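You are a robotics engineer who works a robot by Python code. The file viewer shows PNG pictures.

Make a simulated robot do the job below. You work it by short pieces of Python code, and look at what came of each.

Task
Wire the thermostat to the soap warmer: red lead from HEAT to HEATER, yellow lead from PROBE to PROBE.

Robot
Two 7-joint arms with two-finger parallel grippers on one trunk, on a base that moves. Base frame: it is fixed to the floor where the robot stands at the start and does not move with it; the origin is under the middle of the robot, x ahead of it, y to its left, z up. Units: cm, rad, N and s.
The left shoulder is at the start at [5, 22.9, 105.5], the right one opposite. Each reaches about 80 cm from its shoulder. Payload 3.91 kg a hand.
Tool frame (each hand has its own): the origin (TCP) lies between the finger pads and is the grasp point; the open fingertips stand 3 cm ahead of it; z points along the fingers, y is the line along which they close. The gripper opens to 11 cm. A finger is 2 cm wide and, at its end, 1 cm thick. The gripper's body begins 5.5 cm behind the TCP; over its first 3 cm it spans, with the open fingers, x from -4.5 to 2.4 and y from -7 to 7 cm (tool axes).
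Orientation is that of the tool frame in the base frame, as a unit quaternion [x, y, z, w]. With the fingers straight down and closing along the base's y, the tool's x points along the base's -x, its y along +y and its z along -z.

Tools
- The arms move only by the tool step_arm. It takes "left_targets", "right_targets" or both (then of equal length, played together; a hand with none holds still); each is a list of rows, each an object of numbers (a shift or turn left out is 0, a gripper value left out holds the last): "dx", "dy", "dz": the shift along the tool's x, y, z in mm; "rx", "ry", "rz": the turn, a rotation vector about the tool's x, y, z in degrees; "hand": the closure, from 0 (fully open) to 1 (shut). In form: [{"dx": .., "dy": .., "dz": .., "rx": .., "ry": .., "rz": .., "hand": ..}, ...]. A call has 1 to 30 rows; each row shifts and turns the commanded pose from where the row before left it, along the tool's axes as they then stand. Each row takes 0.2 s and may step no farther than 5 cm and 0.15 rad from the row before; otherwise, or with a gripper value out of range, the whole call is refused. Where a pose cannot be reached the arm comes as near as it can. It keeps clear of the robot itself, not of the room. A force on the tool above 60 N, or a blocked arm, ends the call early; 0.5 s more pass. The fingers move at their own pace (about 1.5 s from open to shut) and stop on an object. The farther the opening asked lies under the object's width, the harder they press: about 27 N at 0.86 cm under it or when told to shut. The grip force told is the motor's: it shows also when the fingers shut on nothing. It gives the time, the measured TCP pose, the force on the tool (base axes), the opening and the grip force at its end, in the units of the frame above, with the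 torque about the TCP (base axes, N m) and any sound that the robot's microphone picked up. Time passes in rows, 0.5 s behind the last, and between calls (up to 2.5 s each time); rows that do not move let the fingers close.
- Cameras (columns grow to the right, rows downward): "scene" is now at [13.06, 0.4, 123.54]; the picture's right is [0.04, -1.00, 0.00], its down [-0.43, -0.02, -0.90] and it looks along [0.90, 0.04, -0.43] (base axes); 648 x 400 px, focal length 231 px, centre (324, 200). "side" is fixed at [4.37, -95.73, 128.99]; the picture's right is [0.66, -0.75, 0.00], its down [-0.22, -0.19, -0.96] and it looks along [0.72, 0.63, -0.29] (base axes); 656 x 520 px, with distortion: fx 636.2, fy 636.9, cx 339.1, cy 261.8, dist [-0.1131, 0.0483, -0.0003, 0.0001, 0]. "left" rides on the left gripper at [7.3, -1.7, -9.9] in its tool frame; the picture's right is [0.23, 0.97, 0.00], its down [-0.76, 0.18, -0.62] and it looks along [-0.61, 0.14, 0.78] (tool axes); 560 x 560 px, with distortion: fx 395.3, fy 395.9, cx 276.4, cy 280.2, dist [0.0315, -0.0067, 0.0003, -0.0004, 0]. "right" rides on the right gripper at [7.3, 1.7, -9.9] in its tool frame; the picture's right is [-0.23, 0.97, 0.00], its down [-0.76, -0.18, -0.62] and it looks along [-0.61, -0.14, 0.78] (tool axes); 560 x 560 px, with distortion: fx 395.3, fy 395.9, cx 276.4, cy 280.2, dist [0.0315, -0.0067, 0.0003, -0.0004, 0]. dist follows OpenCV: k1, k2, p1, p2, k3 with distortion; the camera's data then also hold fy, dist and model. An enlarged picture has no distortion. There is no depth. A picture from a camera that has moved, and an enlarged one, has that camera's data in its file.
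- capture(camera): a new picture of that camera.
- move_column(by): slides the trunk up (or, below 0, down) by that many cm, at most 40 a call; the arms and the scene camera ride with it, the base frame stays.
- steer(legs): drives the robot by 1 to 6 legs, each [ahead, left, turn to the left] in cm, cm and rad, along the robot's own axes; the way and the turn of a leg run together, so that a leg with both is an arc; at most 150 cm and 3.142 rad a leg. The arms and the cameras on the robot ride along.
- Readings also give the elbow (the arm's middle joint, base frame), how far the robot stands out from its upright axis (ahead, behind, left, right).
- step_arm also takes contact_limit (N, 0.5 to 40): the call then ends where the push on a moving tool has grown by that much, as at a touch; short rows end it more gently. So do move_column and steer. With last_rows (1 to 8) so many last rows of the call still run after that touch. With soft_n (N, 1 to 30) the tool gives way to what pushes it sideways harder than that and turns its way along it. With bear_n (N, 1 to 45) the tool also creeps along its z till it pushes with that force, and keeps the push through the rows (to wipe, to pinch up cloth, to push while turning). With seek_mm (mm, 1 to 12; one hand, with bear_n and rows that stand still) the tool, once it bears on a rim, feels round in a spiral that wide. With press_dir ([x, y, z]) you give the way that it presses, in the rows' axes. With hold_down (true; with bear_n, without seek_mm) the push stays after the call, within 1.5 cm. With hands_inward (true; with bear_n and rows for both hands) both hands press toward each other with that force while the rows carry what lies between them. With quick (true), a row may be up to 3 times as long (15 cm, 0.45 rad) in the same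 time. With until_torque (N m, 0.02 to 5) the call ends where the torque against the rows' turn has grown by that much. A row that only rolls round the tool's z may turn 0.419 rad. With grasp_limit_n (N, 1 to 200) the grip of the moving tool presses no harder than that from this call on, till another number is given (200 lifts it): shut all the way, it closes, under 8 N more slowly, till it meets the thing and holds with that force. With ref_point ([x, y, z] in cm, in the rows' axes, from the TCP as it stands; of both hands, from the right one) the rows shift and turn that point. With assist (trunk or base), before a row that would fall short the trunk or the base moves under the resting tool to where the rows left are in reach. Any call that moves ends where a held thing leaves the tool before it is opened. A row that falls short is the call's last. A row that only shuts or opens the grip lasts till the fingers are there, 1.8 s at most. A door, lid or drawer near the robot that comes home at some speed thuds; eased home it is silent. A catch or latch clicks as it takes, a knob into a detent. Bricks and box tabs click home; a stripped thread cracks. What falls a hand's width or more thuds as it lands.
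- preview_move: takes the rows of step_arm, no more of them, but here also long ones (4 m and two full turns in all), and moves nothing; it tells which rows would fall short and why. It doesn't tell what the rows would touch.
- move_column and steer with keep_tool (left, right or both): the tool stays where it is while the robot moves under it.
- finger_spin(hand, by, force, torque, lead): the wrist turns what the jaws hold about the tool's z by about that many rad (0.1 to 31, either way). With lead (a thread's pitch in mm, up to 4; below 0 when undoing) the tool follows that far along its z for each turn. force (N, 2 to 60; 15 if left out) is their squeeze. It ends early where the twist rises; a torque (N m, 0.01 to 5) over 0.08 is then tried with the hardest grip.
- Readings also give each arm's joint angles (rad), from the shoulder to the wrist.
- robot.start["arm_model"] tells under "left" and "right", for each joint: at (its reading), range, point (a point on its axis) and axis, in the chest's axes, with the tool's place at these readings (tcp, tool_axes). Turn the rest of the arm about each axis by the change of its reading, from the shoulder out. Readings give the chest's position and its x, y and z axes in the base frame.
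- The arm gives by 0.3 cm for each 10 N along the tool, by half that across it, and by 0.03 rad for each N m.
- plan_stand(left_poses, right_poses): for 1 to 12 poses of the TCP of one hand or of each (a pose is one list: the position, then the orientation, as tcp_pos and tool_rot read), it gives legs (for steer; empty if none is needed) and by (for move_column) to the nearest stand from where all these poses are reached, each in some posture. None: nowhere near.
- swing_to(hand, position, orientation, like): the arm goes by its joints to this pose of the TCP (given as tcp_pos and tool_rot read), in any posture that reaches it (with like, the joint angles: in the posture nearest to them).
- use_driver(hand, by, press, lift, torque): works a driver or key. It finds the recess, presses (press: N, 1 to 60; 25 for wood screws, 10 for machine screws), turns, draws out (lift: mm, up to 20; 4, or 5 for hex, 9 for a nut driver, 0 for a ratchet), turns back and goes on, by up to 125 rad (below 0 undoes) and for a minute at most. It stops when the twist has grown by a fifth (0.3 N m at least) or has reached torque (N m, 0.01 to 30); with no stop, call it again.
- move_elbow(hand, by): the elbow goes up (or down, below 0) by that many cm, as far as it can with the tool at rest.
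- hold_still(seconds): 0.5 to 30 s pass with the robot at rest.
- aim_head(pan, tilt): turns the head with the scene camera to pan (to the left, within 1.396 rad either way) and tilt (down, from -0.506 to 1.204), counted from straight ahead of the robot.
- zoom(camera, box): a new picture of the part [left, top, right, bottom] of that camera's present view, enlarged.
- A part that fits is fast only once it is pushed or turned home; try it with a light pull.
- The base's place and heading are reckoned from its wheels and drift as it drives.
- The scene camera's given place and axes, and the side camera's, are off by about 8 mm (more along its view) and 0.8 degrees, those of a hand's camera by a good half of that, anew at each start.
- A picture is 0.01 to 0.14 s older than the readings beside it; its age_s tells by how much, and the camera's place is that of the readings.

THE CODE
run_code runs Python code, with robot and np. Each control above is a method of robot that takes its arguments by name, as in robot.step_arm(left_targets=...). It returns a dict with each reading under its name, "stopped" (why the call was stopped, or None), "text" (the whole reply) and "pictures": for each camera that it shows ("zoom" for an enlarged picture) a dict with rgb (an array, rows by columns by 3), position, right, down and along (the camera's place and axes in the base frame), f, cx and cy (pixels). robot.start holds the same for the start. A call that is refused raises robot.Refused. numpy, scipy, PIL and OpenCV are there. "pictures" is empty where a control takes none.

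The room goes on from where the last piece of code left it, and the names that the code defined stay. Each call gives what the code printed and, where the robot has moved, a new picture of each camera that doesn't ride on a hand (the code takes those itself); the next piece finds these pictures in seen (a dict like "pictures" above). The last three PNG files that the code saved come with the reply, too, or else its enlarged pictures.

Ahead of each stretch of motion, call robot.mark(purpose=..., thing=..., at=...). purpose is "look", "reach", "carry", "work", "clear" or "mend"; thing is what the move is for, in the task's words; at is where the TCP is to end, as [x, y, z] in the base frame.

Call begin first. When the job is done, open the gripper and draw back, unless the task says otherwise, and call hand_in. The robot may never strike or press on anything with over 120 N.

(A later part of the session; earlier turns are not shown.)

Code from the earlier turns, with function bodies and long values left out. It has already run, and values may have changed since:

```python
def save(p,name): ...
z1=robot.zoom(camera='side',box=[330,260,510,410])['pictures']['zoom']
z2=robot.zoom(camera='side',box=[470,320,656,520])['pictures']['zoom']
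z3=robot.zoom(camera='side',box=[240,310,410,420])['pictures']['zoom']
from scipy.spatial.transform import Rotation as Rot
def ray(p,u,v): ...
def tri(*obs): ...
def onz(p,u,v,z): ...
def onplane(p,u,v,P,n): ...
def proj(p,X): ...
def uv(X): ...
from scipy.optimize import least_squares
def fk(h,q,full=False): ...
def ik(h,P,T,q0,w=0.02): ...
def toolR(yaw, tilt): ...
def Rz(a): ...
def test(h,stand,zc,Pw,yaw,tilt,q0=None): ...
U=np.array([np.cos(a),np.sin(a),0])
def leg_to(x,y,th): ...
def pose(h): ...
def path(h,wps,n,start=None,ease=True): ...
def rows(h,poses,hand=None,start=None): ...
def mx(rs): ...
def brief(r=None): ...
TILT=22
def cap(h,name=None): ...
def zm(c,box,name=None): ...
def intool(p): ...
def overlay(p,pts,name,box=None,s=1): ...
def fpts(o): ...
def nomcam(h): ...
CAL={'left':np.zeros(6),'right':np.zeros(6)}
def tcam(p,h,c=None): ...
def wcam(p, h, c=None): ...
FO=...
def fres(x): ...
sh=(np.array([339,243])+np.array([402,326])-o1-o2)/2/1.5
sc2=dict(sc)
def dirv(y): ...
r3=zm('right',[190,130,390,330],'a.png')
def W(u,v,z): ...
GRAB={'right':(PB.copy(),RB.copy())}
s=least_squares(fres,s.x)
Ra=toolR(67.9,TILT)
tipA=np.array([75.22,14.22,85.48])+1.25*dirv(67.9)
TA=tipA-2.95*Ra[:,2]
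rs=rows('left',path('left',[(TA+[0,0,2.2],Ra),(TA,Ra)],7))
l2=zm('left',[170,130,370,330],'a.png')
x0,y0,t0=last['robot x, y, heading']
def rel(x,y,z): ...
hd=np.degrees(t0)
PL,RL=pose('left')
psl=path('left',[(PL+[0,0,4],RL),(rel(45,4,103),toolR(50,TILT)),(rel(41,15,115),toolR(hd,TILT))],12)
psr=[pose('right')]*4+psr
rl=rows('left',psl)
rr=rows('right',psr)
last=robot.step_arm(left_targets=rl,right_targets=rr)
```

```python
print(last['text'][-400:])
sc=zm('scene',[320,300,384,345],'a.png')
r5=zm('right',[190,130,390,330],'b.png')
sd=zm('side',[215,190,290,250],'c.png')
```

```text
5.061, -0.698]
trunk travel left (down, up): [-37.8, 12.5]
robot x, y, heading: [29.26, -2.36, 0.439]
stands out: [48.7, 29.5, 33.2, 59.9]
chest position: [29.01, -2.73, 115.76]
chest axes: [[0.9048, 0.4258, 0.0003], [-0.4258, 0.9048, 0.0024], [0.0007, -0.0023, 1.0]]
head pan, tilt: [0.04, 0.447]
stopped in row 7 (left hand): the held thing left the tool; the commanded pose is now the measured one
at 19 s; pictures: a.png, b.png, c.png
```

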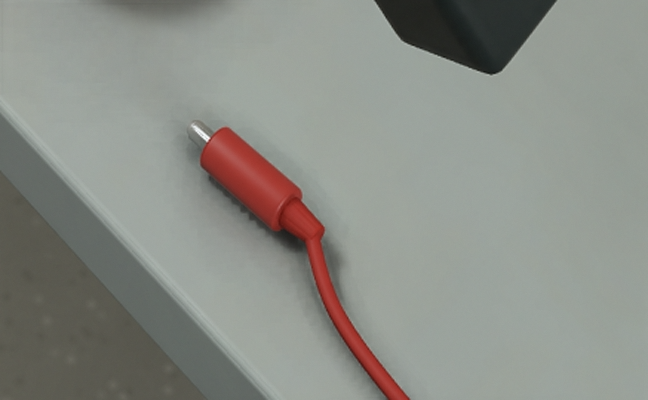

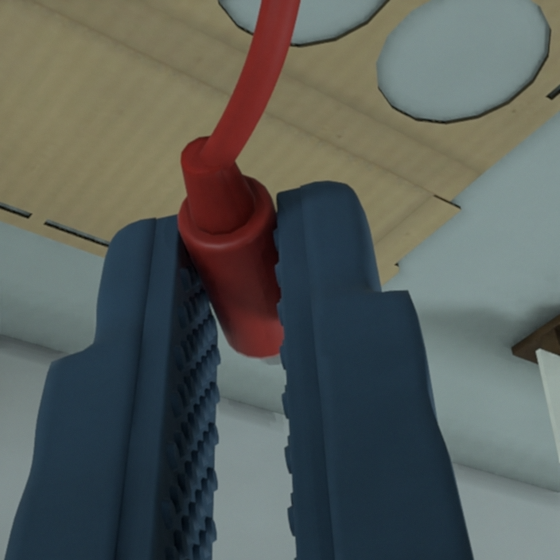

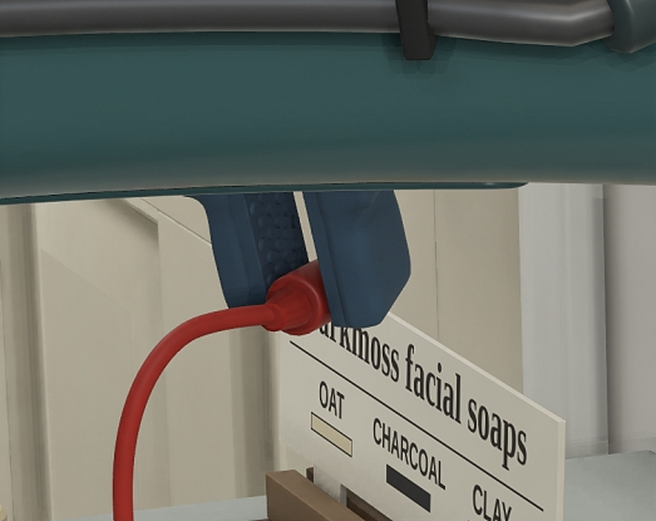

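```python
SH=sh/sc2['f']
def scam(p):
    q=dict(p);q['cx']=p['cx']+SH[0]*p['f'];q['cy']=p['cy']+SH[1]*p['f'];return q
X=np.array([onz(scam(sc),u,v,85.58) for u,v in [(193,125),(216,147),(286,212),(315,236)]]);d=X[0]-X[3];ya=np.degrees(np.arctan2(d[1],d[0]));print(X,ya)
TL=19
Ra=toolR(ya,TL);tipA=X[2]+[0,0,-0.25]+1.05*dirv(ya);TA=tipA-2.95*Ra[:,2];print(TA)
rs=rows('left',path('left',[(TA+[0,0,4],Ra)],6),hand=0.73);print(mx(rs))
robot.mark(purpose='mend',thing='red lead, second plug',at=[float(x) for x in TA])
last=robot.step_arm(left_targets=rs);brief()
lz=zm('left',[170,60,390,280],'b.png')
```

```text
[[76.93 17.75 85.58]
 [76.59 16.92 85.58]
 [75.64 14.54 85.58]
 [75.35 13.63 85.58]] 68.92650582353829
[75.67 14.63 88.12]
(np.float64(23.2), np.float64(3.17))
t 20.9 stopped None
left [75.58 14.73 91.92] [-0.56, 0.813, 0.091, 0.134] F [-0.2, 0.5, -1.0] T [0.02, 0.0, -0.01] open 3.0 0.1 q [1.496, -0.031, -1.669, 1.283, 1.243, -1.618, 2.093]
right [ 74.5  -14.54 106.86] [-0.213, 0.959, 0.04, 0.184] F [-0.3, 0.1, 0.4] T [0.0, 0.04, -0.03] open 1.09 26.7 q [1.642, 1.428, -1.285, 2.379, -1.618, 1.593, -2.196]
at 21 s; pictures: scene, side, b.png
```

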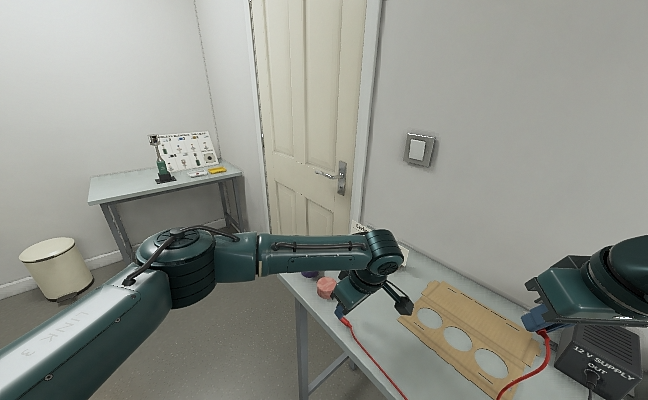

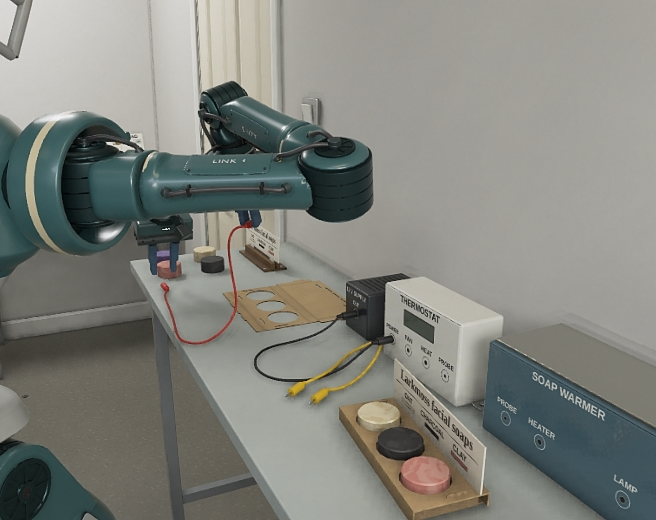

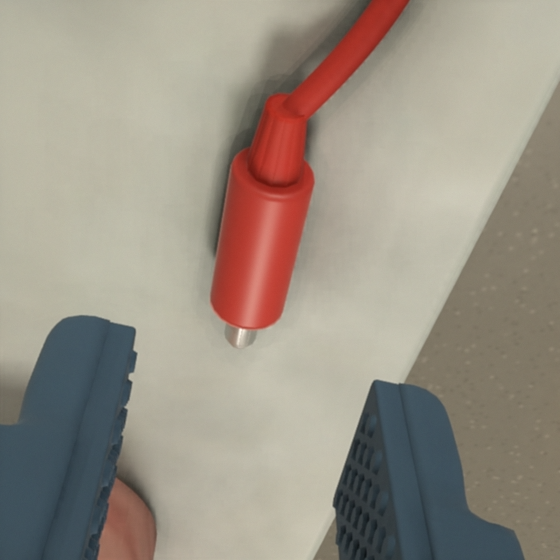

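```python
wl=wcam(lz,'left')
X=np.array([onz(wl,u,v,85.58) for u,v in [(239,341),(274,171),(286,108)]]);d=X[0]-X[2];ya=np.degrees(np.arctan2(d[1],d[0]));print(X,ya)
Ra=toolR(ya,TL);tipA=X[1]+[0,0,-0.55]+1.1*dirv(ya);TA=tipA-2.95*Ra[:,2];print(TA)
ps=path('left',[(TA+[0,0,1.0],Ra)],4)+[(TA+[0,0,z],Ra) for z in (0.7,0.5,0.35,0.2,0.1,0.0)]
last=robot.step_arm(left_targets=rows('left',ps),contact_limit=2.5);brief()
l2=zm('left',[170,130,370,330],'a.png')
sd=zm('side',[135,255,200,310],'b.png')
```

```text
[[76.69 17.79 85.58]
 [75.59 14.48 85.58]
 [75.29 13.51 85.58]] 71.83904891365533
[75.64 14.61 87.82]
t 23.9 stopped stopped in row 10 (left hand): the force on the tool changed by as much as was asked; the commanded pose now lies on the row's line, as far along as the tool got
left [75.79 14.73 88.06] [-0.578, 0.798, 0.097, 0.136] F [-0.7, -0.5, -0.1] T [0.02, 0.02, -0.03] open 3.0 0.0 q [1.426, -0.059, -1.703, 1.227, 1.187, -1.581, 2.138]
right [ 74.5  -14.55 106.85] [-0.212, 0.959, 0.039, 0.185] F [0.1, -0.2, -0.3] T [0.0, 0.01, -0.03] open 1.09 26.8 q [1.642, 1.428, -1.285, 2.379, -1.618, 1.593, -2.196]
at 24 s; pictures: scene, side, a.png, b.png
```

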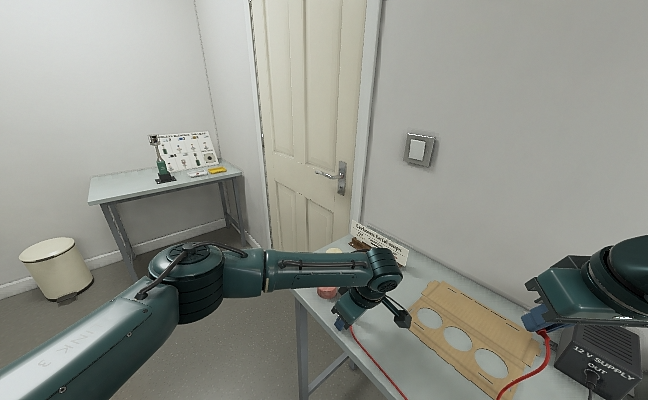

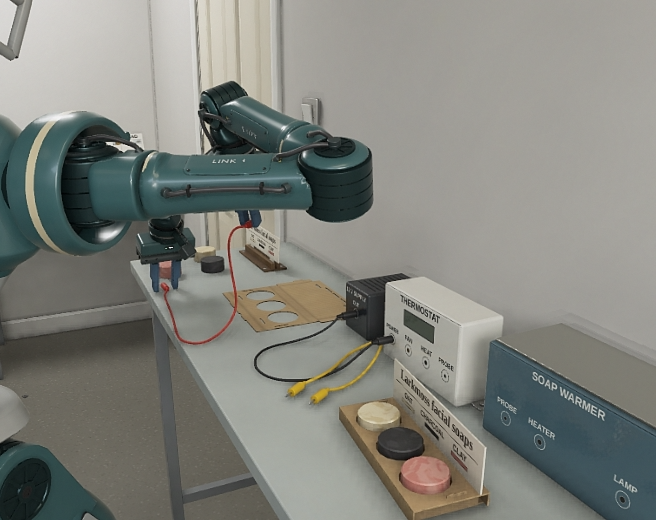

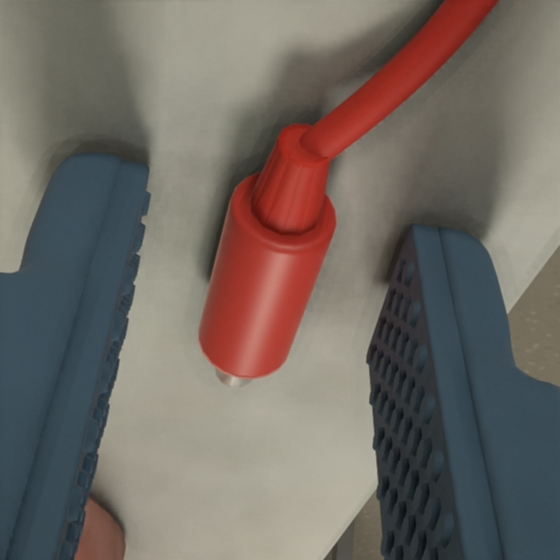

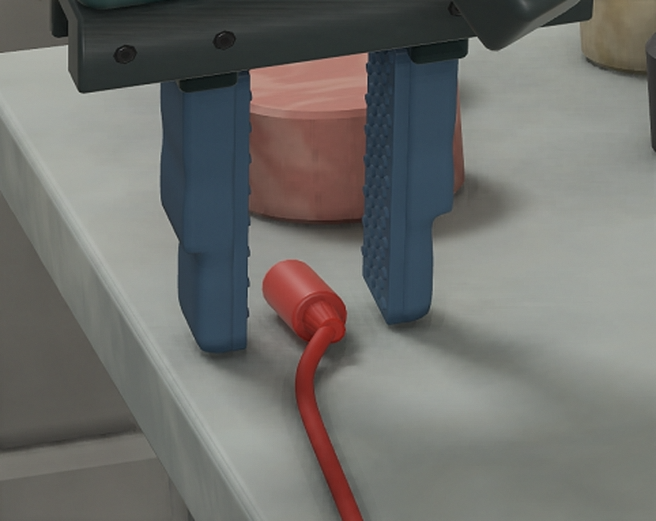

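```python
last=robot.step_arm(left_targets=[dict(hand=1.0)]);brief()
GRAB['left']=pose('left')
l3=zm('left',[170,130,370,330],'a.png')
PL,RL=pose('left');PR,RR=pose('right')
psl=[(PL+[0,0,z],RL) for z in (0.3,1.0,2.2)]
psl+=path('left',[(PL+[0,0,5],RL),(rel(45,4,103),toolR(50,TL)),(rel(41,15,115),toolR(hd,TL))],12,start=psl[-1])
psr=[pose('right')]*7+path('right',[(rel(41,-15,115),toolR(hd,TILT))],8)
rl=rows('left',psl);rr=rows('right',psr);print(mx(rl),mx(rr))
robot.mark(purpose='carry',thing='red lead',at=[76.0,-49.0,91.0])
last=robot.step_arm(left_targets=rl,right_targets=rr);brief();print(last['left_elbow'],last['right_elbow'])
l4=zm('left',[170,130,370,330],'b.png')
```

```text
t 24.6 stopped None
left [75.79 14.74 88.06] [-0.578, 0.798, 0.097, 0.136] F [-0.3, 0.1, 0.0] T [-0.01, 0.0, -0.03] open 1.09 27.2 q [1.426, -0.059, -1.703, 1.227, 1.187, -1.581, 2.138]
right [ 74.5  -14.55 106.86] [-0.212, 0.959, 0.039, 0.185] F [-0.1, 0.3, 0.1] T [0.03, -0.04, -0.03] open 1.09 27.3 q [1.642, 1.428, -1.285, 2.379, -1.618, 1.593, -2.196]
(np.float64(36.5), np.float64(5.26)) (np.float64(26.9), np.float64(0.06))
t 28.1 stopped None
left [ 60.02  28.56 115.18] [-0.213, 0.963, 0.036, 0.162] F [0.3, -0.1, 0.6] T [0.0, -0.04, -0.03] open 1.08 26.7 q [1.89, 0.75, -1.34, 2.035, 1.663, -1.773, 1.288]
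right [ 72.72   1.6  114.85] [-0.215, 0.958, 0.043, 0.187] F [0.4, 0.3, -0.1] T [0.02, 0.02, 0.01] open 1.09 26.7 q [1.873, 0.763, -1.321, 2.077, -1.531, 1.763, -1.833]
[36.05, 48.08, 123.95] [72.31, -29.73, 123.65]
at 28 s; pictures: scene, side, a.png, b.png
```

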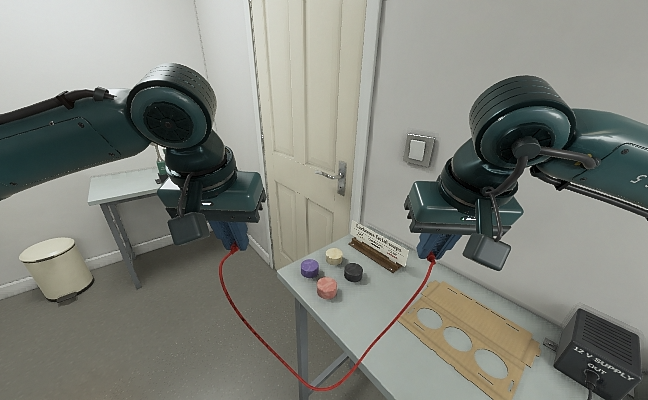

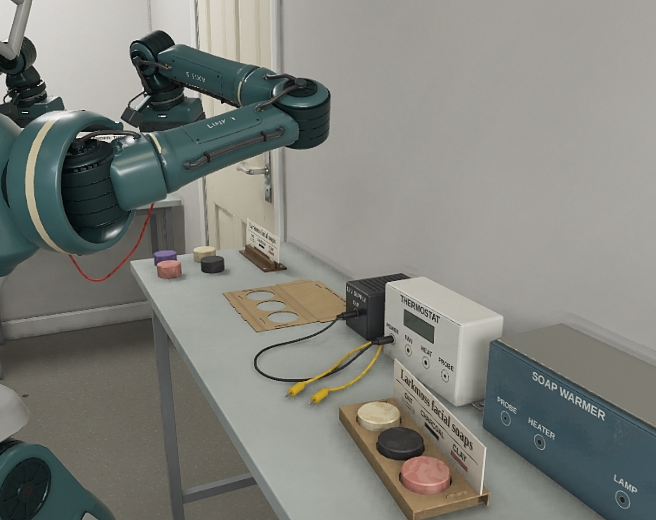

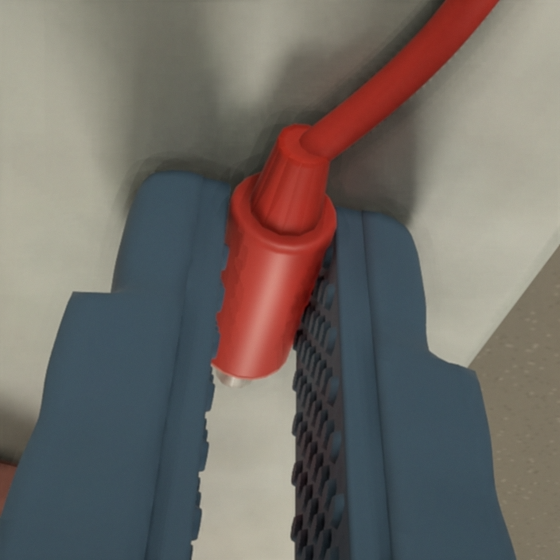

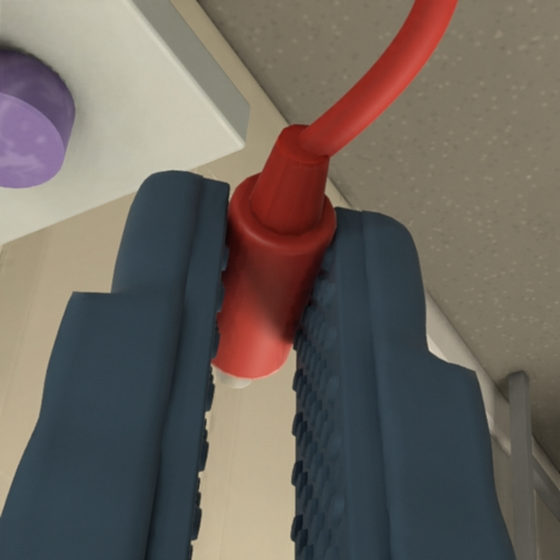

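```python
G=W(29,-24,0);lg=leg_to(G[0],G[1],np.radians(-23));print(lg)
last=robot.steer(legs=[lg]);brief();print(last['robot x, y, heading'])
```

```text
[-12.890963680197054, -31.791038554721872, -0.8404257279586957]
t 32.0 stopped None
left [ 60.96 -36.82 115.03] [0.209, 0.964, -0.035, 0.161] F [0.6, 0.0, 0.5] T [-0.03, -0.01, -0.01] open 1.08 27.1 q [1.89, 0.75, -1.34, 2.033, 1.662, -1.773, 1.288]
right [ 48.56 -64.07 114.94] [0.205, 0.96, -0.038, 0.187] F [-0.3, -0.2, -0.4] T [-0.02, -0.02, -0.01] open 1.09 27.0 q [1.871, 0.764, -1.321, 2.08, -1.531, 1.763, -1.831]
[17.63, -33.4, -0.417]
at 32 s; pictures: scene, side
```

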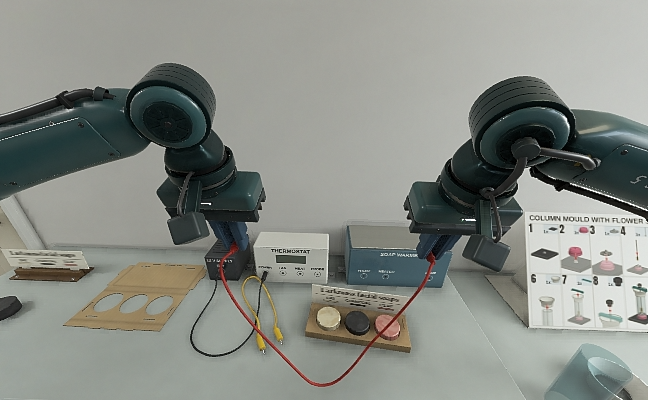

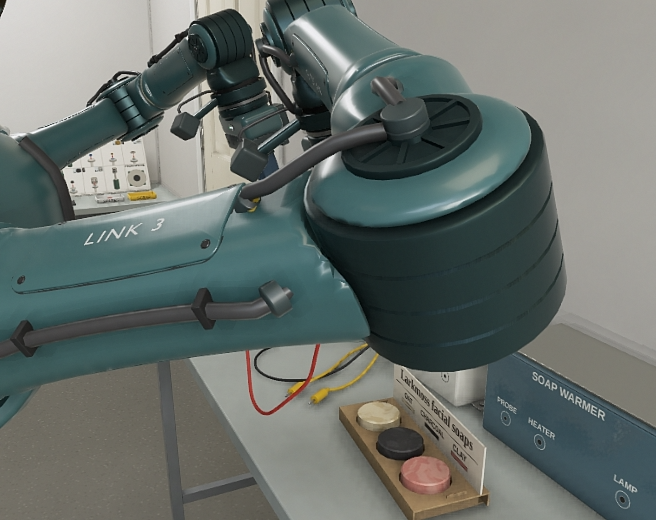

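```python
s1=zm('scene',[240,225,340,290],'a.png')
s2=zm('scene',[335,220,455,295],'b.png')
s3=zm('scene',[180,255,340,365],'c.png')
print(last['right_elbow'],last['left_elbow'])
```

```text
[24.61, -83.98, 123.37] [59.57, -6.18, 123.89]
at 32 s; pictures: a.png, b.png, c.png
```

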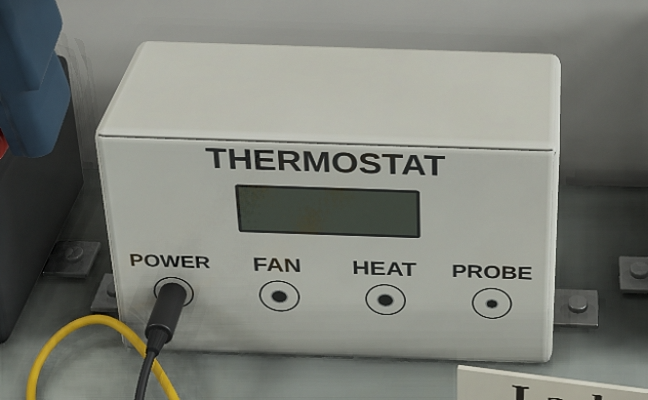

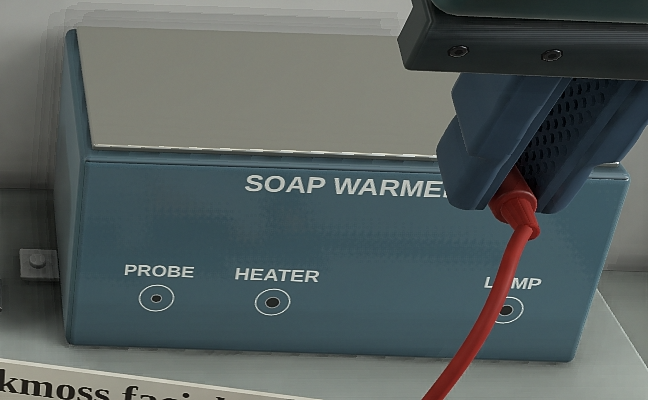

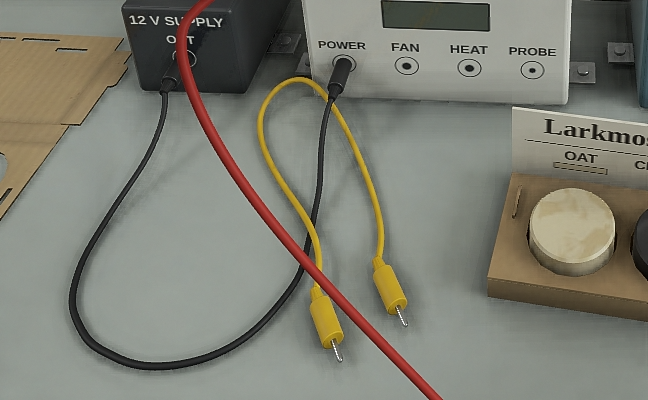

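```python
ZT=84.95
a1,a2,a3=scam(s1),scam(s2),scam(s3)
b=[onz(a1,126,352,ZT),onz(a1,548,364,ZT),onz(a2,70,346,ZT),onz(a2,572,362,ZT)];print(np.array([uv(x) for x in b]))
Pt=(b[0]+b[1])/2;Pw=(b[2]+b[3])/2
SOCK={}
for n,(u,v) in dict(POWER=(174,293),FAN=(279,296),HEAT=(385,300),TPROBE=(492,304),TL=(97,131),TR=(556,147)).items():
    SOCK[n]=onplane(a1,u,v,Pt,U);print(n,uv(SOCK[n]))
for n,(u,v) in dict(WPROBE=(156,298),HEATER=(273,302),LAMP=(506,310),WTL=(86,157)).items():
    SOCK[n]=onplane(a2,u,v,Pw,U);print(n,uv(SOCK[n]))
# side camera with its local shift
def dcam(p):
    q=dict(p);q['cx']=p['cx']-7/5000*p['f'];q['cy']=p['cy']+20/5000*p['f'];return q
print(sd['f'])
for n,o in dict(HEAT=[(a1,385,300),(dcam(z1),345,353)],TP=[(a1,492,304),(dcam(z1),412,400)],WP=[(a2,156,298),(dcam(z2),194,247)],HEATER=[(a2,273,302),(dcam(z2),282,310)],signTL=[(a1,458,366),(dcam(z1),238,339)],y1=[(a3,341,361),(dcam(z3),177,380)],y2=[(a3,406,326),(dcam(z3),267,408)]).items():
    X,e=tri(*o);print(n,uv(X),e)
s4=zm('scene',[295,275,425,360],'a.png')
```

```text
[[ 91.73  -5.17  84.95]
 [ 91.35 -24.85  84.95]
 [ 91.18 -30.78  84.95]
 [ 90.56 -56.9   84.95]]
POWER [91.54 -7.85 88.73]
FAN [ 91.54 -12.62  88.64]
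HEAT [ 91.54 -17.43  88.48]
TPROBE [ 91.54 -22.27  88.33]
TL [91.54 -5.47 97.64]
TR [ 91.54 -25.05  97.08]
WPROBE [ 90.87 -34.99  88.64]
HEATER [ 90.87 -41.    88.47]
LAMP [ 90.87 -52.96  88.15]
WTL [ 90.87 -30.9   97.48]
5957.8
HEAT [ 89.19 -17.66  89.84] [0.6, 0.6]
TP [ 89.22 -22.32  89.74] [0.53, 0.53]
WP [ 89.42 -34.7   89.46] [0.38, 0.38]
HEATER [ 89.46 -40.57  89.33] [0.34, 0.34]
signTL [ 81.76 -21.29  93.51] [0.57, 0.57]
y1 [ 69.91 -12.34  86.39] [0.68, 0.68]
y2 [ 72.   -15.59  86.37] [0.64, 0.64]
at 32 s; pictures: a.png
```

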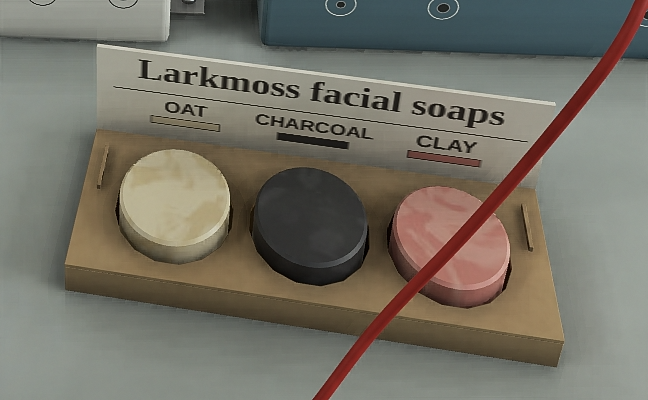

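```python
YF=-24.0
TIL={'left':19,'right':22}
def tcp_for(h,tipc,yaw=None): 
    R=toolR(YF if yaw is None else yaw,TIL[h]);return (np.array(tipc)-2.95*R[:,2],R)
psl=path('left',[tcp_for('left',W(76,-18,102)),tcp_for('left',W(84.5,-18.0,96.5))],11)
psr=path('right',[tcp_for('right',W(76,-41.5,102.5)),tcp_for('right',W(84.5,-40.8,96.5))],11)
rl=rows('left',psl);rr=rows('right',psr);print(mx(rl),mx(rr))
t=robot.preview_move(left_targets=rl,right_targets=rr)['text'];print(t)
if 'every row' in t:
    last=robot.step_arm(left_targets=rl,right_targets=rr);brief()
    L1=cap('left','a.png');R1=cap('right','b.png')
```

```text
(np.float64(24.4), np.float64(0.09)) (np.float64(22.2), np.float64(0.05))
every row is in reach
t 35.0 stopped None
left [ 69.9  -49.19  99.49] [0.204, 0.965, -0.032, 0.161] F [-0.2, 0.0, 0.1] T [0.0, -0.03, -0.03] open 1.08 27.3 q [1.59, 0.421, -1.562, 1.566, 1.285, -1.456, 1.164]
right [ 60.81 -70.31  99.24] [0.205, 0.96, -0.038, 0.187] F [-0.5, 0.3, 0.4] T [0.02, 0.0, 0.02] open 1.09 27.7 q [1.545, 0.66, -1.518, 1.693, -1.918, 1.41, -2.091]
at 35 s; pictures: scene, side, a.png, b.png
```

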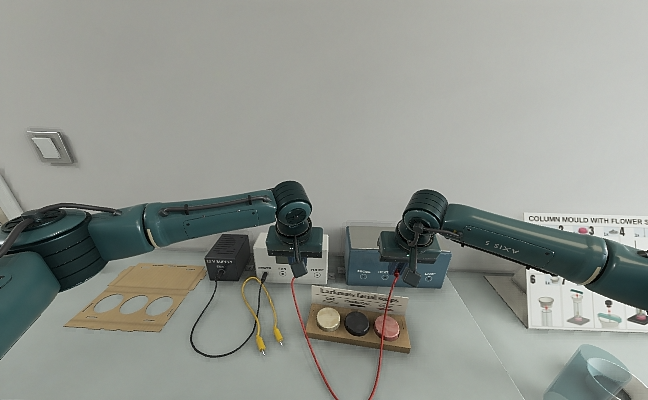

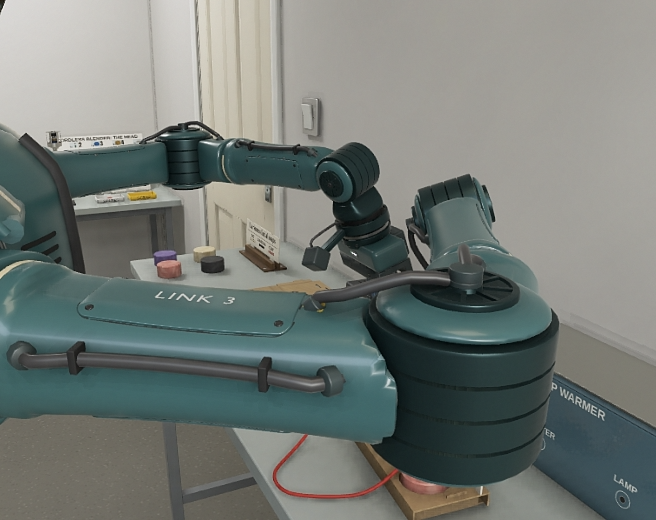

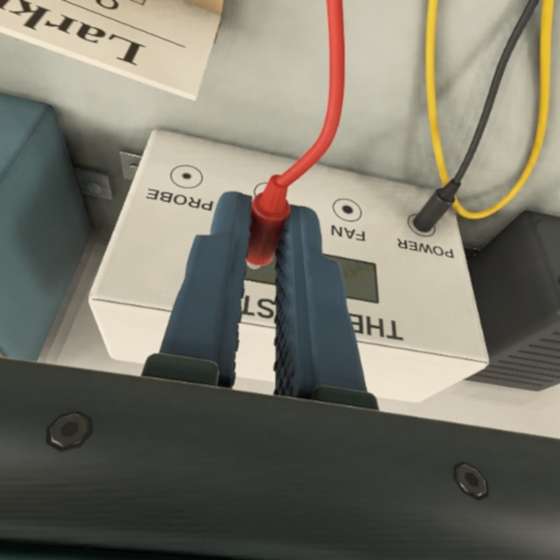

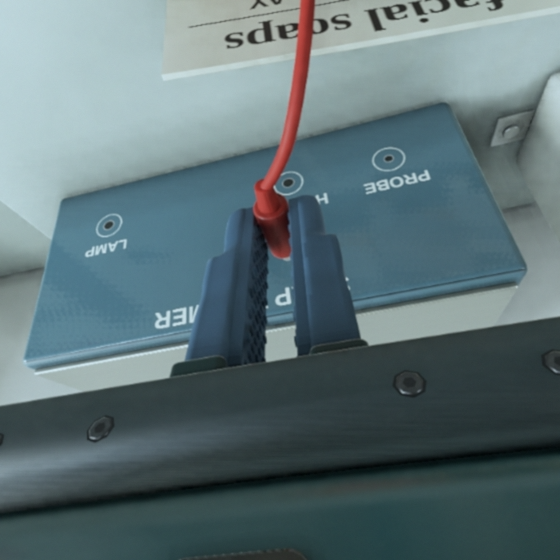

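```python
L1a=zm('left',[80,110,280,310],'a.png');L1b=zm('left',[300,170,500,370],'b.png')
R1a=zm('right',[255,90,455,290],'c.png');R1b=zm('right',[20,180,220,380]);save(R1b,'d0.jpg')
from IPython import display if False else None
```

```text
Traceback (most recent call last):
  File "code32", line 3
    from IPython import display if False else None
                                ^^
SyntaxError: invalid syntax
at 35 s; pictures: none, as the robot has not moved
```

```python
L1a=zm('left',[80,110,280,310],'a.png');L1b=zm('left',[300,170,500,370],'b.png')
R1a=zm('right',[255,90,455,290],'c.png');R1b=zm('right',[20,180,220,380])
```

```text
at 35 s; pictures: a.png, b.png, c.png
```

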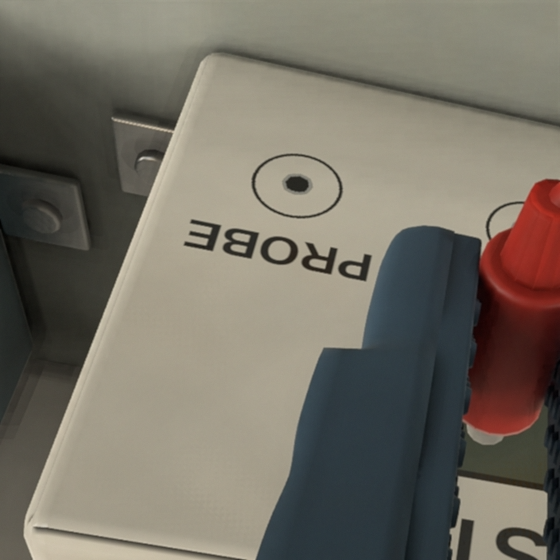

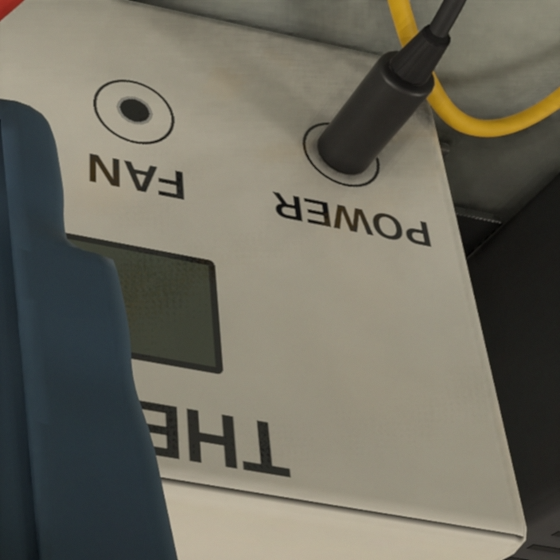

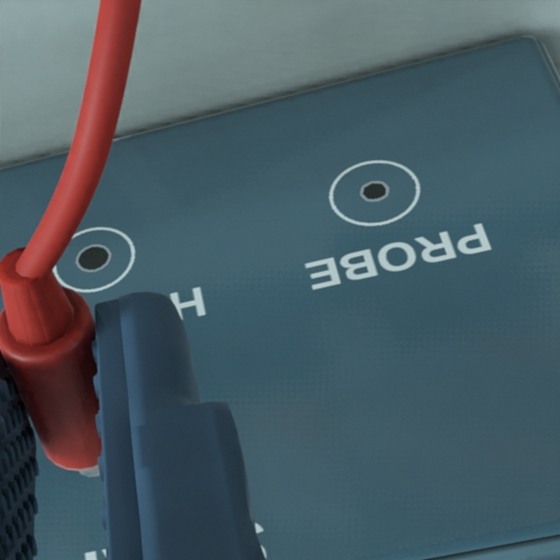

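```python
save(R1b,'a.png')
s5=zm('scene',[255,240,335,290],'b.png');s6=zm('scene',[355,240,435,290],'c.png')
```

```text
at 35 s; pictures: a.png, b.png, c.png
```

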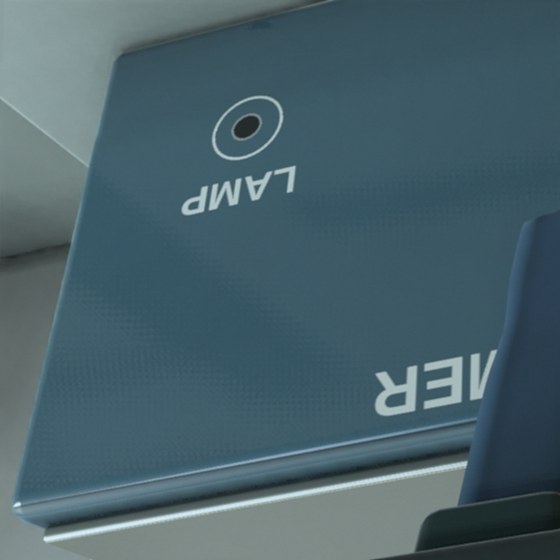

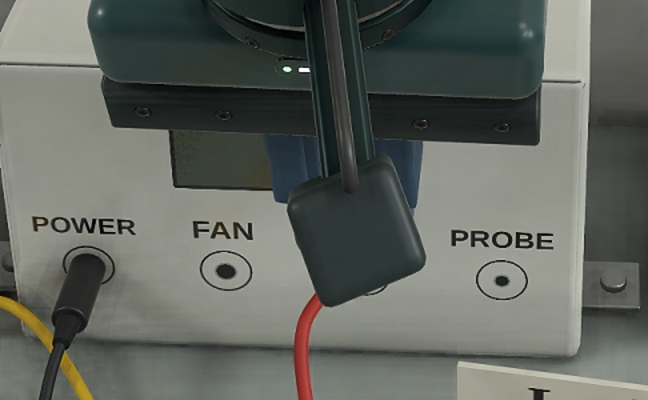

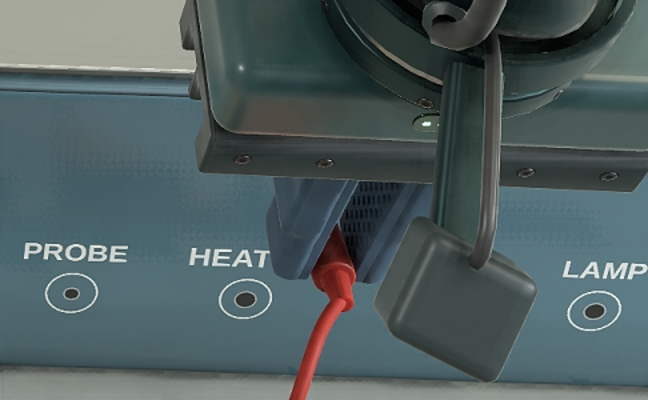

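```python
def toolpose(p,h):
    P0,M0=nomcam(h);Mw=np.c_[p['right'],p['down'],p['along']];u_,_,vt=np.linalg.svd(Mw@M0.T);R=u_@vt
    R2=Rot.from_matrix([R,p['pose'][1]]).mean().as_matrix()
    return 0.5*(p['position']-R@P0+p['pose'][0]),R2
def adj(p,c):
    M=np.c_[p['right'],p['down'],p['along']];q=dict(p);q['position']=p['position']+M@c[:3]
    M=M@Rot.from_rotvec(c[3:]).as_matrix();q['right'],q['down'],q['along']=M.T;return q
def hcam(p,h,PR,c):
    q=tcam(p,h,c);P,R=PR;q['position']=P+R@q['position']
    for k in('right','down','along'): q[k]=R@q[k]
    return q
POSE={'L1':toolpose(L1,'left'),'R1':toolpose(R1,'right'),'R0':(np.array([48.56,-64.07,114.94]),Rot.from_quat([0.205,0.96,-0.038,0.187]).as_matrix())}
# observations of fixed points: (camera kind, pose key, picture, point, u, v)
OBS=[('left','L1',L1a,'TP',297,184),('left','L1',L1b,'FAN',134,110),('left','L1',L1b,'POWER',341.5,154),('left','L1',L1b,'dTL',216,262),('left','L1',L1b,'dBL',222,373),
('right','R1',R1a,'WP',374,191),('right','R1',R1a,'HEATER',93,258),('right','R1',R1b,'LAMP',247,126),
('scene',None,s1,'POWER',174,293),('scene',None,s1,'FAN',279,296),('scene',None,s1,'HEAT',385,300),('scene',None,s1,'TP',492,304),('scene',None,s1,'dTL',239,232),('scene',None,s1,'dBL',236,185),
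('scene',None,s2,'WP',156,298),('scene',None,s2,'HEATER',273,302),('scene',None,s2,'LAMP',506,310),
('side',None,z1,'HEAT',345,353),('side',None,z1,'TP',412,400),('side',None,z1,'FAN',284,310),('side',None,z1,'POWER',229,271),('side',None,z1,'dTL',268,221),('side',None,z1,'dBL',270,168),
('side',None,z2,'WP',194,247),('side',None,z2,'HEATER',282,310),('side',None,z2,'LAMP',502,464)]
# rail screws: index 0..3 from tool -y to +y
SCR=[('scene','L1',s5,3,143,111),('scene','L1',s5,2,224,115),('scene','L1',s5,1,421,124),('scene','L1',s5,0,503,127),
('scene','R1',s6,3,242,160),('scene','R1',s6,2,325,163),('scene','R1',s6,1,525,173),('scene','R1',s6,0,609,176),('scene','R0',s2,3,458,51),('scene','R0',s2,2,552,55),
('left',None,L1,1,69.5,430),('left',None,L1,2,470,481),('right',None,R1,1,100,428),('right',None,R1,2,409,384)]
def model(x):
    d={}
    d['cal']={'left':x[0:6],'right':x[6:12]};d['scene']=x[15:21];d['side']=x[21:27]
    sx,sz,y1,y2=x[27:31];d['scr']=[np.array([sx,y,sz]) for y in(-y2,-y1,y1,y2)]
    u0,v0,z0,ya,sp,dv,dz1,dz2=x[31:39];v=dirv(ya+90);H=W(u0,v0,z0);Z=np.array([0,0,1.])
    d['pt']=dict(HEAT=H,FAN=H+sp*v,POWER=H+2*sp*v,TP=H-sp*v,dTL=H+dv*v+dz1*Z,dBL=H+dv*v+dz2*Z);d['yawT']=ya
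    u0,v0,z0,ya,a_,b_=x[39:45];v=dirv(ya+90);H=W(u0,v0,z0);d['pt'].update(HEATER=H,WP=H+a_*v,LAMP=H-b_*v);d['yawW']=ya
    d['pose']={}
    for i,k in enumerate(POSE):
        e=x[45+6*i:51+6*i];d['pose'][k]=(POSE[k][0]+e[:3],Rot.from_rotvec(e[3:]).as_matrix()@POSE[k][1])
    return d
def res(x,parts=False):
    d=model(x);o1=[];o2=[]
    for kind,k,p,n,u,v in OBS:
        q=hcam(p,kind,d['pose'][k],d['cal'][kind]) if k else adj(p,d[kind])
        o1+=list((proj(q,d['pt'][n])-[u,v])/1.0)
    for kind,k,p,i,u,v in SCR:
        if kind=='scene': P,R=d['pose'][k];e=proj(adj(p,d['scene']),P+R@d['scr'][i])-[u,v]
        else: e=proj(tcam(p,kind,d['cal'][kind]),d['scr'][i])-[u,v]
        o2+=list(e/1.0)
    pri=list(x[15:18]/0.8)+list(x[18:21]/0.012)+list(x[21:24]/2)+list(x[24:27]/0.025)+[(d['yawT']-d['yawW'])/0.5]
    for i in range(len(POSE)): pri+=list(x[45+6*i:48+6*i]/0.07)+list(x[48+6*i:51+6*i]/0.003)
    if parts: return np.array(o1),np.array(o2),fres(x[:15]),np.array(pri)
    return np.r_[o1,o2,fres(x[:15]),pri]
def solve(x0):
    x0=np.r_[x0,np.zeros(45+6*len(POSE)-len(x0))]
    s_=least_squares(res,x0,x_scale='jac',loss='soft_l1',f_scale=2);d=model(s_.x)
    cov=np.linalg.inv(s_.jac.T@s_.jac);sg=np.sqrt(np.diag(cov))
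    for k in('HEAT','TP','HEATER','WP'): print(k,uv(d['pt'][k]))
    print('yaw',d['yawT'],d['yawW'],'sig',sg[31:35],sg[39:43]);print('cal',np.round(s_.x[:15],3).tolist());print('scene',np.round(d['scene'],3).tolist(),'side',np.round(d['side'],3).tolist(),'scr',s_.x[27:31],s_.x[35:39],s_.x[43:45])
    return s_.x,d
x0=np.r_[s.x,np.zeros(12),1.5,-6,3.1,5.6,90.5,-17.5,89,-24,4.75,6.5,3,6,90.5,-41,89,-24,6,12]
XB,MB=solve(x0)
for r_ in res(XB,True): print(r_)
```

```text
HEAT [ 90.7  -17.33  88.77]
TP [ 90.68 -22.13  88.77]
HEATER [ 90.72 -40.99  88.71]
WP [ 90.73 -34.96  88.71]
yaw -23.178973305211418 -23.139563695043826 sig [0.12 0.08 0.14 0.22] [0.14 0.07 0.16 0.21]
cal [-0.352, 0.521, 0.962, 0.005, -0.001, -0.004, 0.246, 0.028, -0.212, -0.001, 0.001, 0.005, 0.954, 0.101, 2.979]
scene [-0.054, -0.445, -0.806, 0.007, 0.007, -0.021] side [0.401, -0.137, -0.731, 0.003, 0.011, -0.001] scr [ 2.34 -6.45  2.52  4.6 ] [4.8  6.4  3.65 6.18] [ 6.03 12.03]
[ 0.25 -0.24  0.04  0.44  0.14 -0.36 -1.44  0.05  0.9  -0.05  0.29  0.22 -0.21 -0.02 -0.08 -0.05 -0.35 -0.23  0.59  0.43  0.74  0.1   0.08 -0.23
  0.05 -0.5  -0.8   0.24  0.4   0.09 -0.27  0.05 -0.27 -0.01  0.24 -0.09 -0.32 -0.36  0.46  0.15 -0.35 -0.1   0.06  0.34 -0.04 -0.13 -0.15  0.61
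  0.04 -0.45  0.06  0.1 ]
[-0.21  0.31  0.14 -0.08  0.01 -0.35 -0.1   0.29  0.04 -0.54 -0.15  0.31  0.38 -0.38 -0.16  0.49 -0.03 -0.04 -0.    0.02  0.08  0.12 -0.   -0.17
 -0.03  0.29 -0.13 -0.15]
[ 0.   -0.36 -0.12  0.77 -0.49 -0.5   0.37  0.72  0.18 -0.18 -0.14 -0.03 -1.17  1.74  3.21  0.84 -0.12 -0.74 -0.67 -1.35  0.5   1.    0.18  1.25
 -0.27 -2.6  -0.08 -0.06 -0.58 -0.44  0.67  0.29  0.84  0.27 -0.01  0.01 -0.3   0.2   0.82  0.09 -0.71 -0.2   0.2   0.8  -0.23  1.01 -0.21]
[-0.07 -0.56 -1.01  0.6   0.61 -1.76  0.2  -0.07 -0.37  0.11  0.44 -0.03 -0.08  0.05 -0.18 -0.23  0.26  0.29  0.06  0.13  0.24  0.2  -0.21 -0.22
 -0.08 -0.13 -0.07 -0.05 -0.   -0.03  0.04]
at 35 s; pictures: none, as the robot has not moved
```

```python
CAL={h:MB['cal'][h].copy() for h in('left','right')}
def plug_in_tool(p,h,pts,zax=85.58):
    PR=toolpose(p,h);q=hcam(p,h,PR,CAL[h]);return np.array([PR[1].T@(onz(q,u,v,zax)-PR[0]) for u,v in pts])
print('left',plug_in_tool(l3,'left',[(301,144),(283,214),(232,377)]))
print('left before closing',plug_in_tool(l2,'left',[(301,144),(283,214),(233,377)]))
print('right',plug_in_tool(r3,'right',[(208,154),(224,213),(276,353)]))
def totool(q,PR):
    P,R=PR;o=dict(q);o['position']=R.T@(q['position']-P)
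    for k in('right','down','along'): o[k]=R.T@q[k]
    return o
c6=totool(adj(s6,MB['scene']),MB['pose']['R1']);c2=totool(adj(s2,MB['scene']),MB['pose']['R0'])
print('right rear',tri((tcam(r5,'right'),208,154),(c6,342,301),(c2,527,230)))
print('right body rear',tri((tcam(r5,'right'),224,213),(c6,334,277),(c2,514,206)))
# outline model of a plug, to lay over the pictures
def plugpts(B,d,rb=0.63,L=2.65,pin=(0.27,0.9)):
    e1=np.array([0,1.,0]);e1=e1-d*(e1@d);e1/=np.linalg.norm(e1);e2=np.cross(d,e1);o=[]
    for s_,r_,n in((0,rb,20),(L,rb,20),(-0.95,0.33,10),(L+pin[1]-pin[0],pin[0],8)):
        o+=[B+s_*d+r_*(np.cos(t)*e1+np.sin(t)*e2) for t in np.arange(n)*2*np.pi/n]
    return o+[B+(L+pin[1])*d]
def pdir(t,y=0): 
    t=np.radians(t);return np.array([-np.cos(t),np.radians(y),np.sin(t)])
L1p=zm('left',[170,130,370,330]);R1p=zm('right',[190,130,390,330])
BL=plug_in_tool(l3,'left',[(283,214)])[0];BR=plug_in_tool(r3,'right',[(224,213)])[0]
overlay(tcam(L1p,'left'),plugpts(BL,pdir(19)),'a.png',[120,80,420,440],2.5)
overlay(tcam(R1p,'right'),plugpts(BR,pdir(22)),'b.png',[100,80,400,440],2.5)
overlay(c6,plugpts(BR,pdir(22)),'c.png',[250,170,420,340],5)
```

```text
left [[ 2.1  -0.05  1.95]
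 [ 1.07 -0.01  2.31]
 [-2.13 -0.02  3.43]]
left before closing [[ 2.1  -0.05  1.95]
 [ 1.07 -0.01  2.31]
 [-2.12 -0.01  3.43]]
right [[ 2.12  0.04  2.04]
 [ 1.12 -0.02  2.45]
 [-2.   -0.    3.71]]
right rear (array([2.12, 0.05, 1.94]), [0.04, 0.04, 0.02])
right body rear (array([ 1.12, -0.01,  2.42]), [0.01, 0.01, 0.01])
at 35 s; pictures: a.png, b.png, c.png
```

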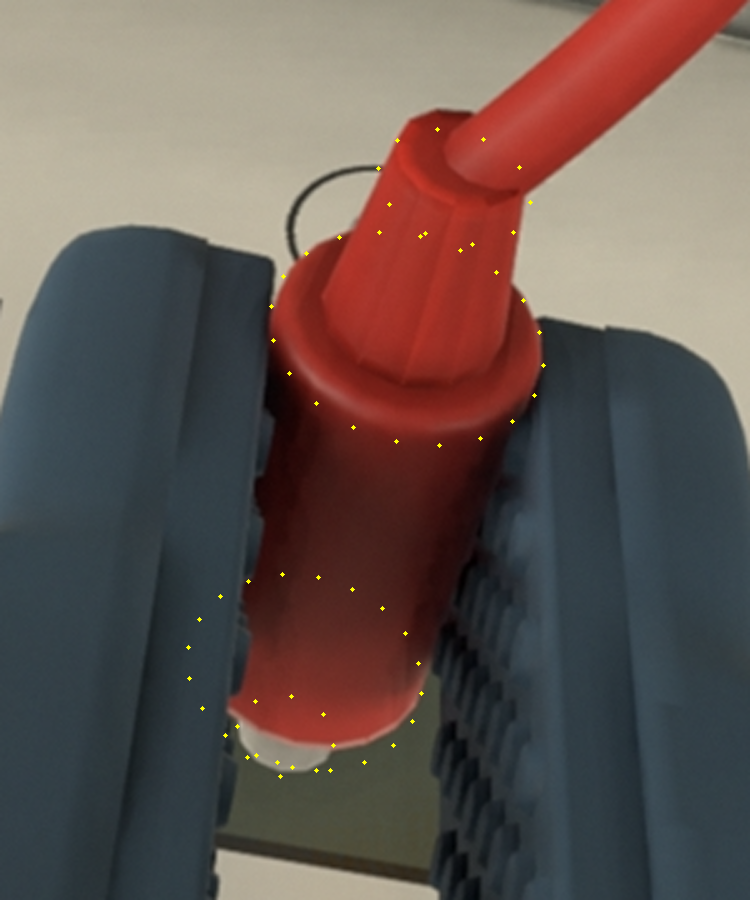

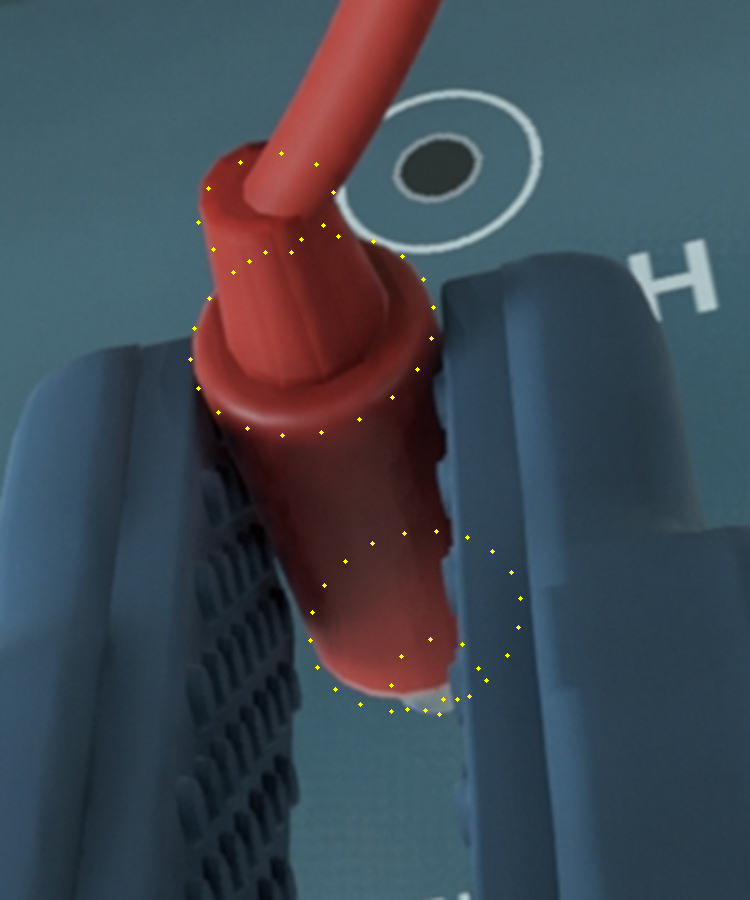

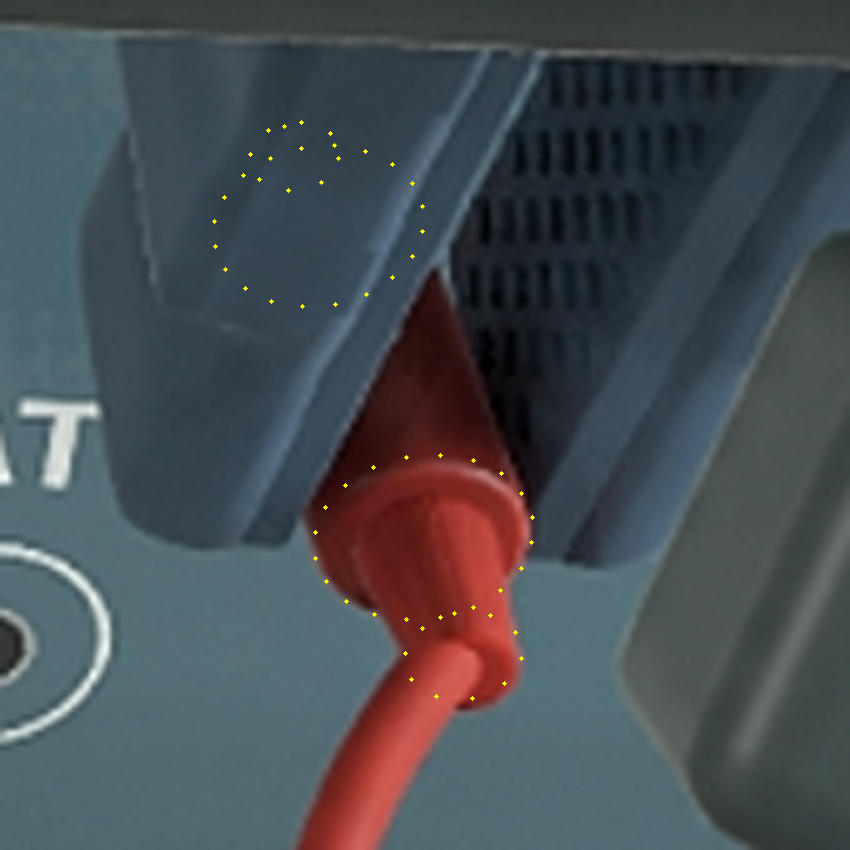

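```python
PLUG={'left':(np.array([1.07,0,2.31]),pdir(19)),'right':(np.array([1.12,0,2.44]),pdir(22))}
PINL=3.5
def aim(h,sock,gap,L=None):
    ya=MB['yawT'] if sock in('HEAT','TP') else MB['yawW']
    R=toolR(ya,TIL[h]);B,d=PLUG[h]
    return (MB['pt'][sock]-gap*dirv(ya)-R@(B+(L or PINL)*d),R)
def over(pr_,dz,back=0): return (pr_[0]+[0,0,dz]-back*U,pr_[1])
sl,sr=MB['pose']['L1'],MB['pose']['R1']
gl,gr=aim('left','HEAT',0.9),aim('right','HEATER',0.9)
rl=rows('left',path('left',[over(gl,4,0.6),gl],8,start=sl),start=sl);rr=rows('right',path('right',[over(gr,4,0.6),gr],8,start=sr),start=sr);print(mx(rl),mx(rr),gl[0],gr[0])
last=robot.step_arm(left_targets=rl,right_targets=rr,contact_limit=6);brief()
L2=cap('left','a.png');R2=cap('right','b.png')
s7=zm('scene',[275,245,425,345],'c.png')
```

```text
(np.float64(12.7), np.float64(0.2)) (np.float64(12.3), np.float64(0.27)) [ 72.91 -49.76  91.3 ] [ 63.56 -71.5   91.39]
t 39.0 stopped None
left [ 72.84 -49.78  91.45] [0.2, 0.965, -0.036, 0.164] F [-0.3, -0.3, 0.2] T [-0.01, 0.04, 0.02] open 1.08 27.0 q [1.466, 0.382, -1.632, 1.41, 1.189, -1.295, 1.11]
right [ 63.42 -71.32  91.48] [0.195, 0.962, -0.04, 0.187] F [-0.2, -0.4, 0.9] T [-0.01, -0.04, -0.01] open 1.09 27.2 q [1.424, 0.592, -1.58, 1.532, -2.014, 1.258, -2.15]
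at 39 s; pictures: scene, side, a.png, b.png, c.png
```

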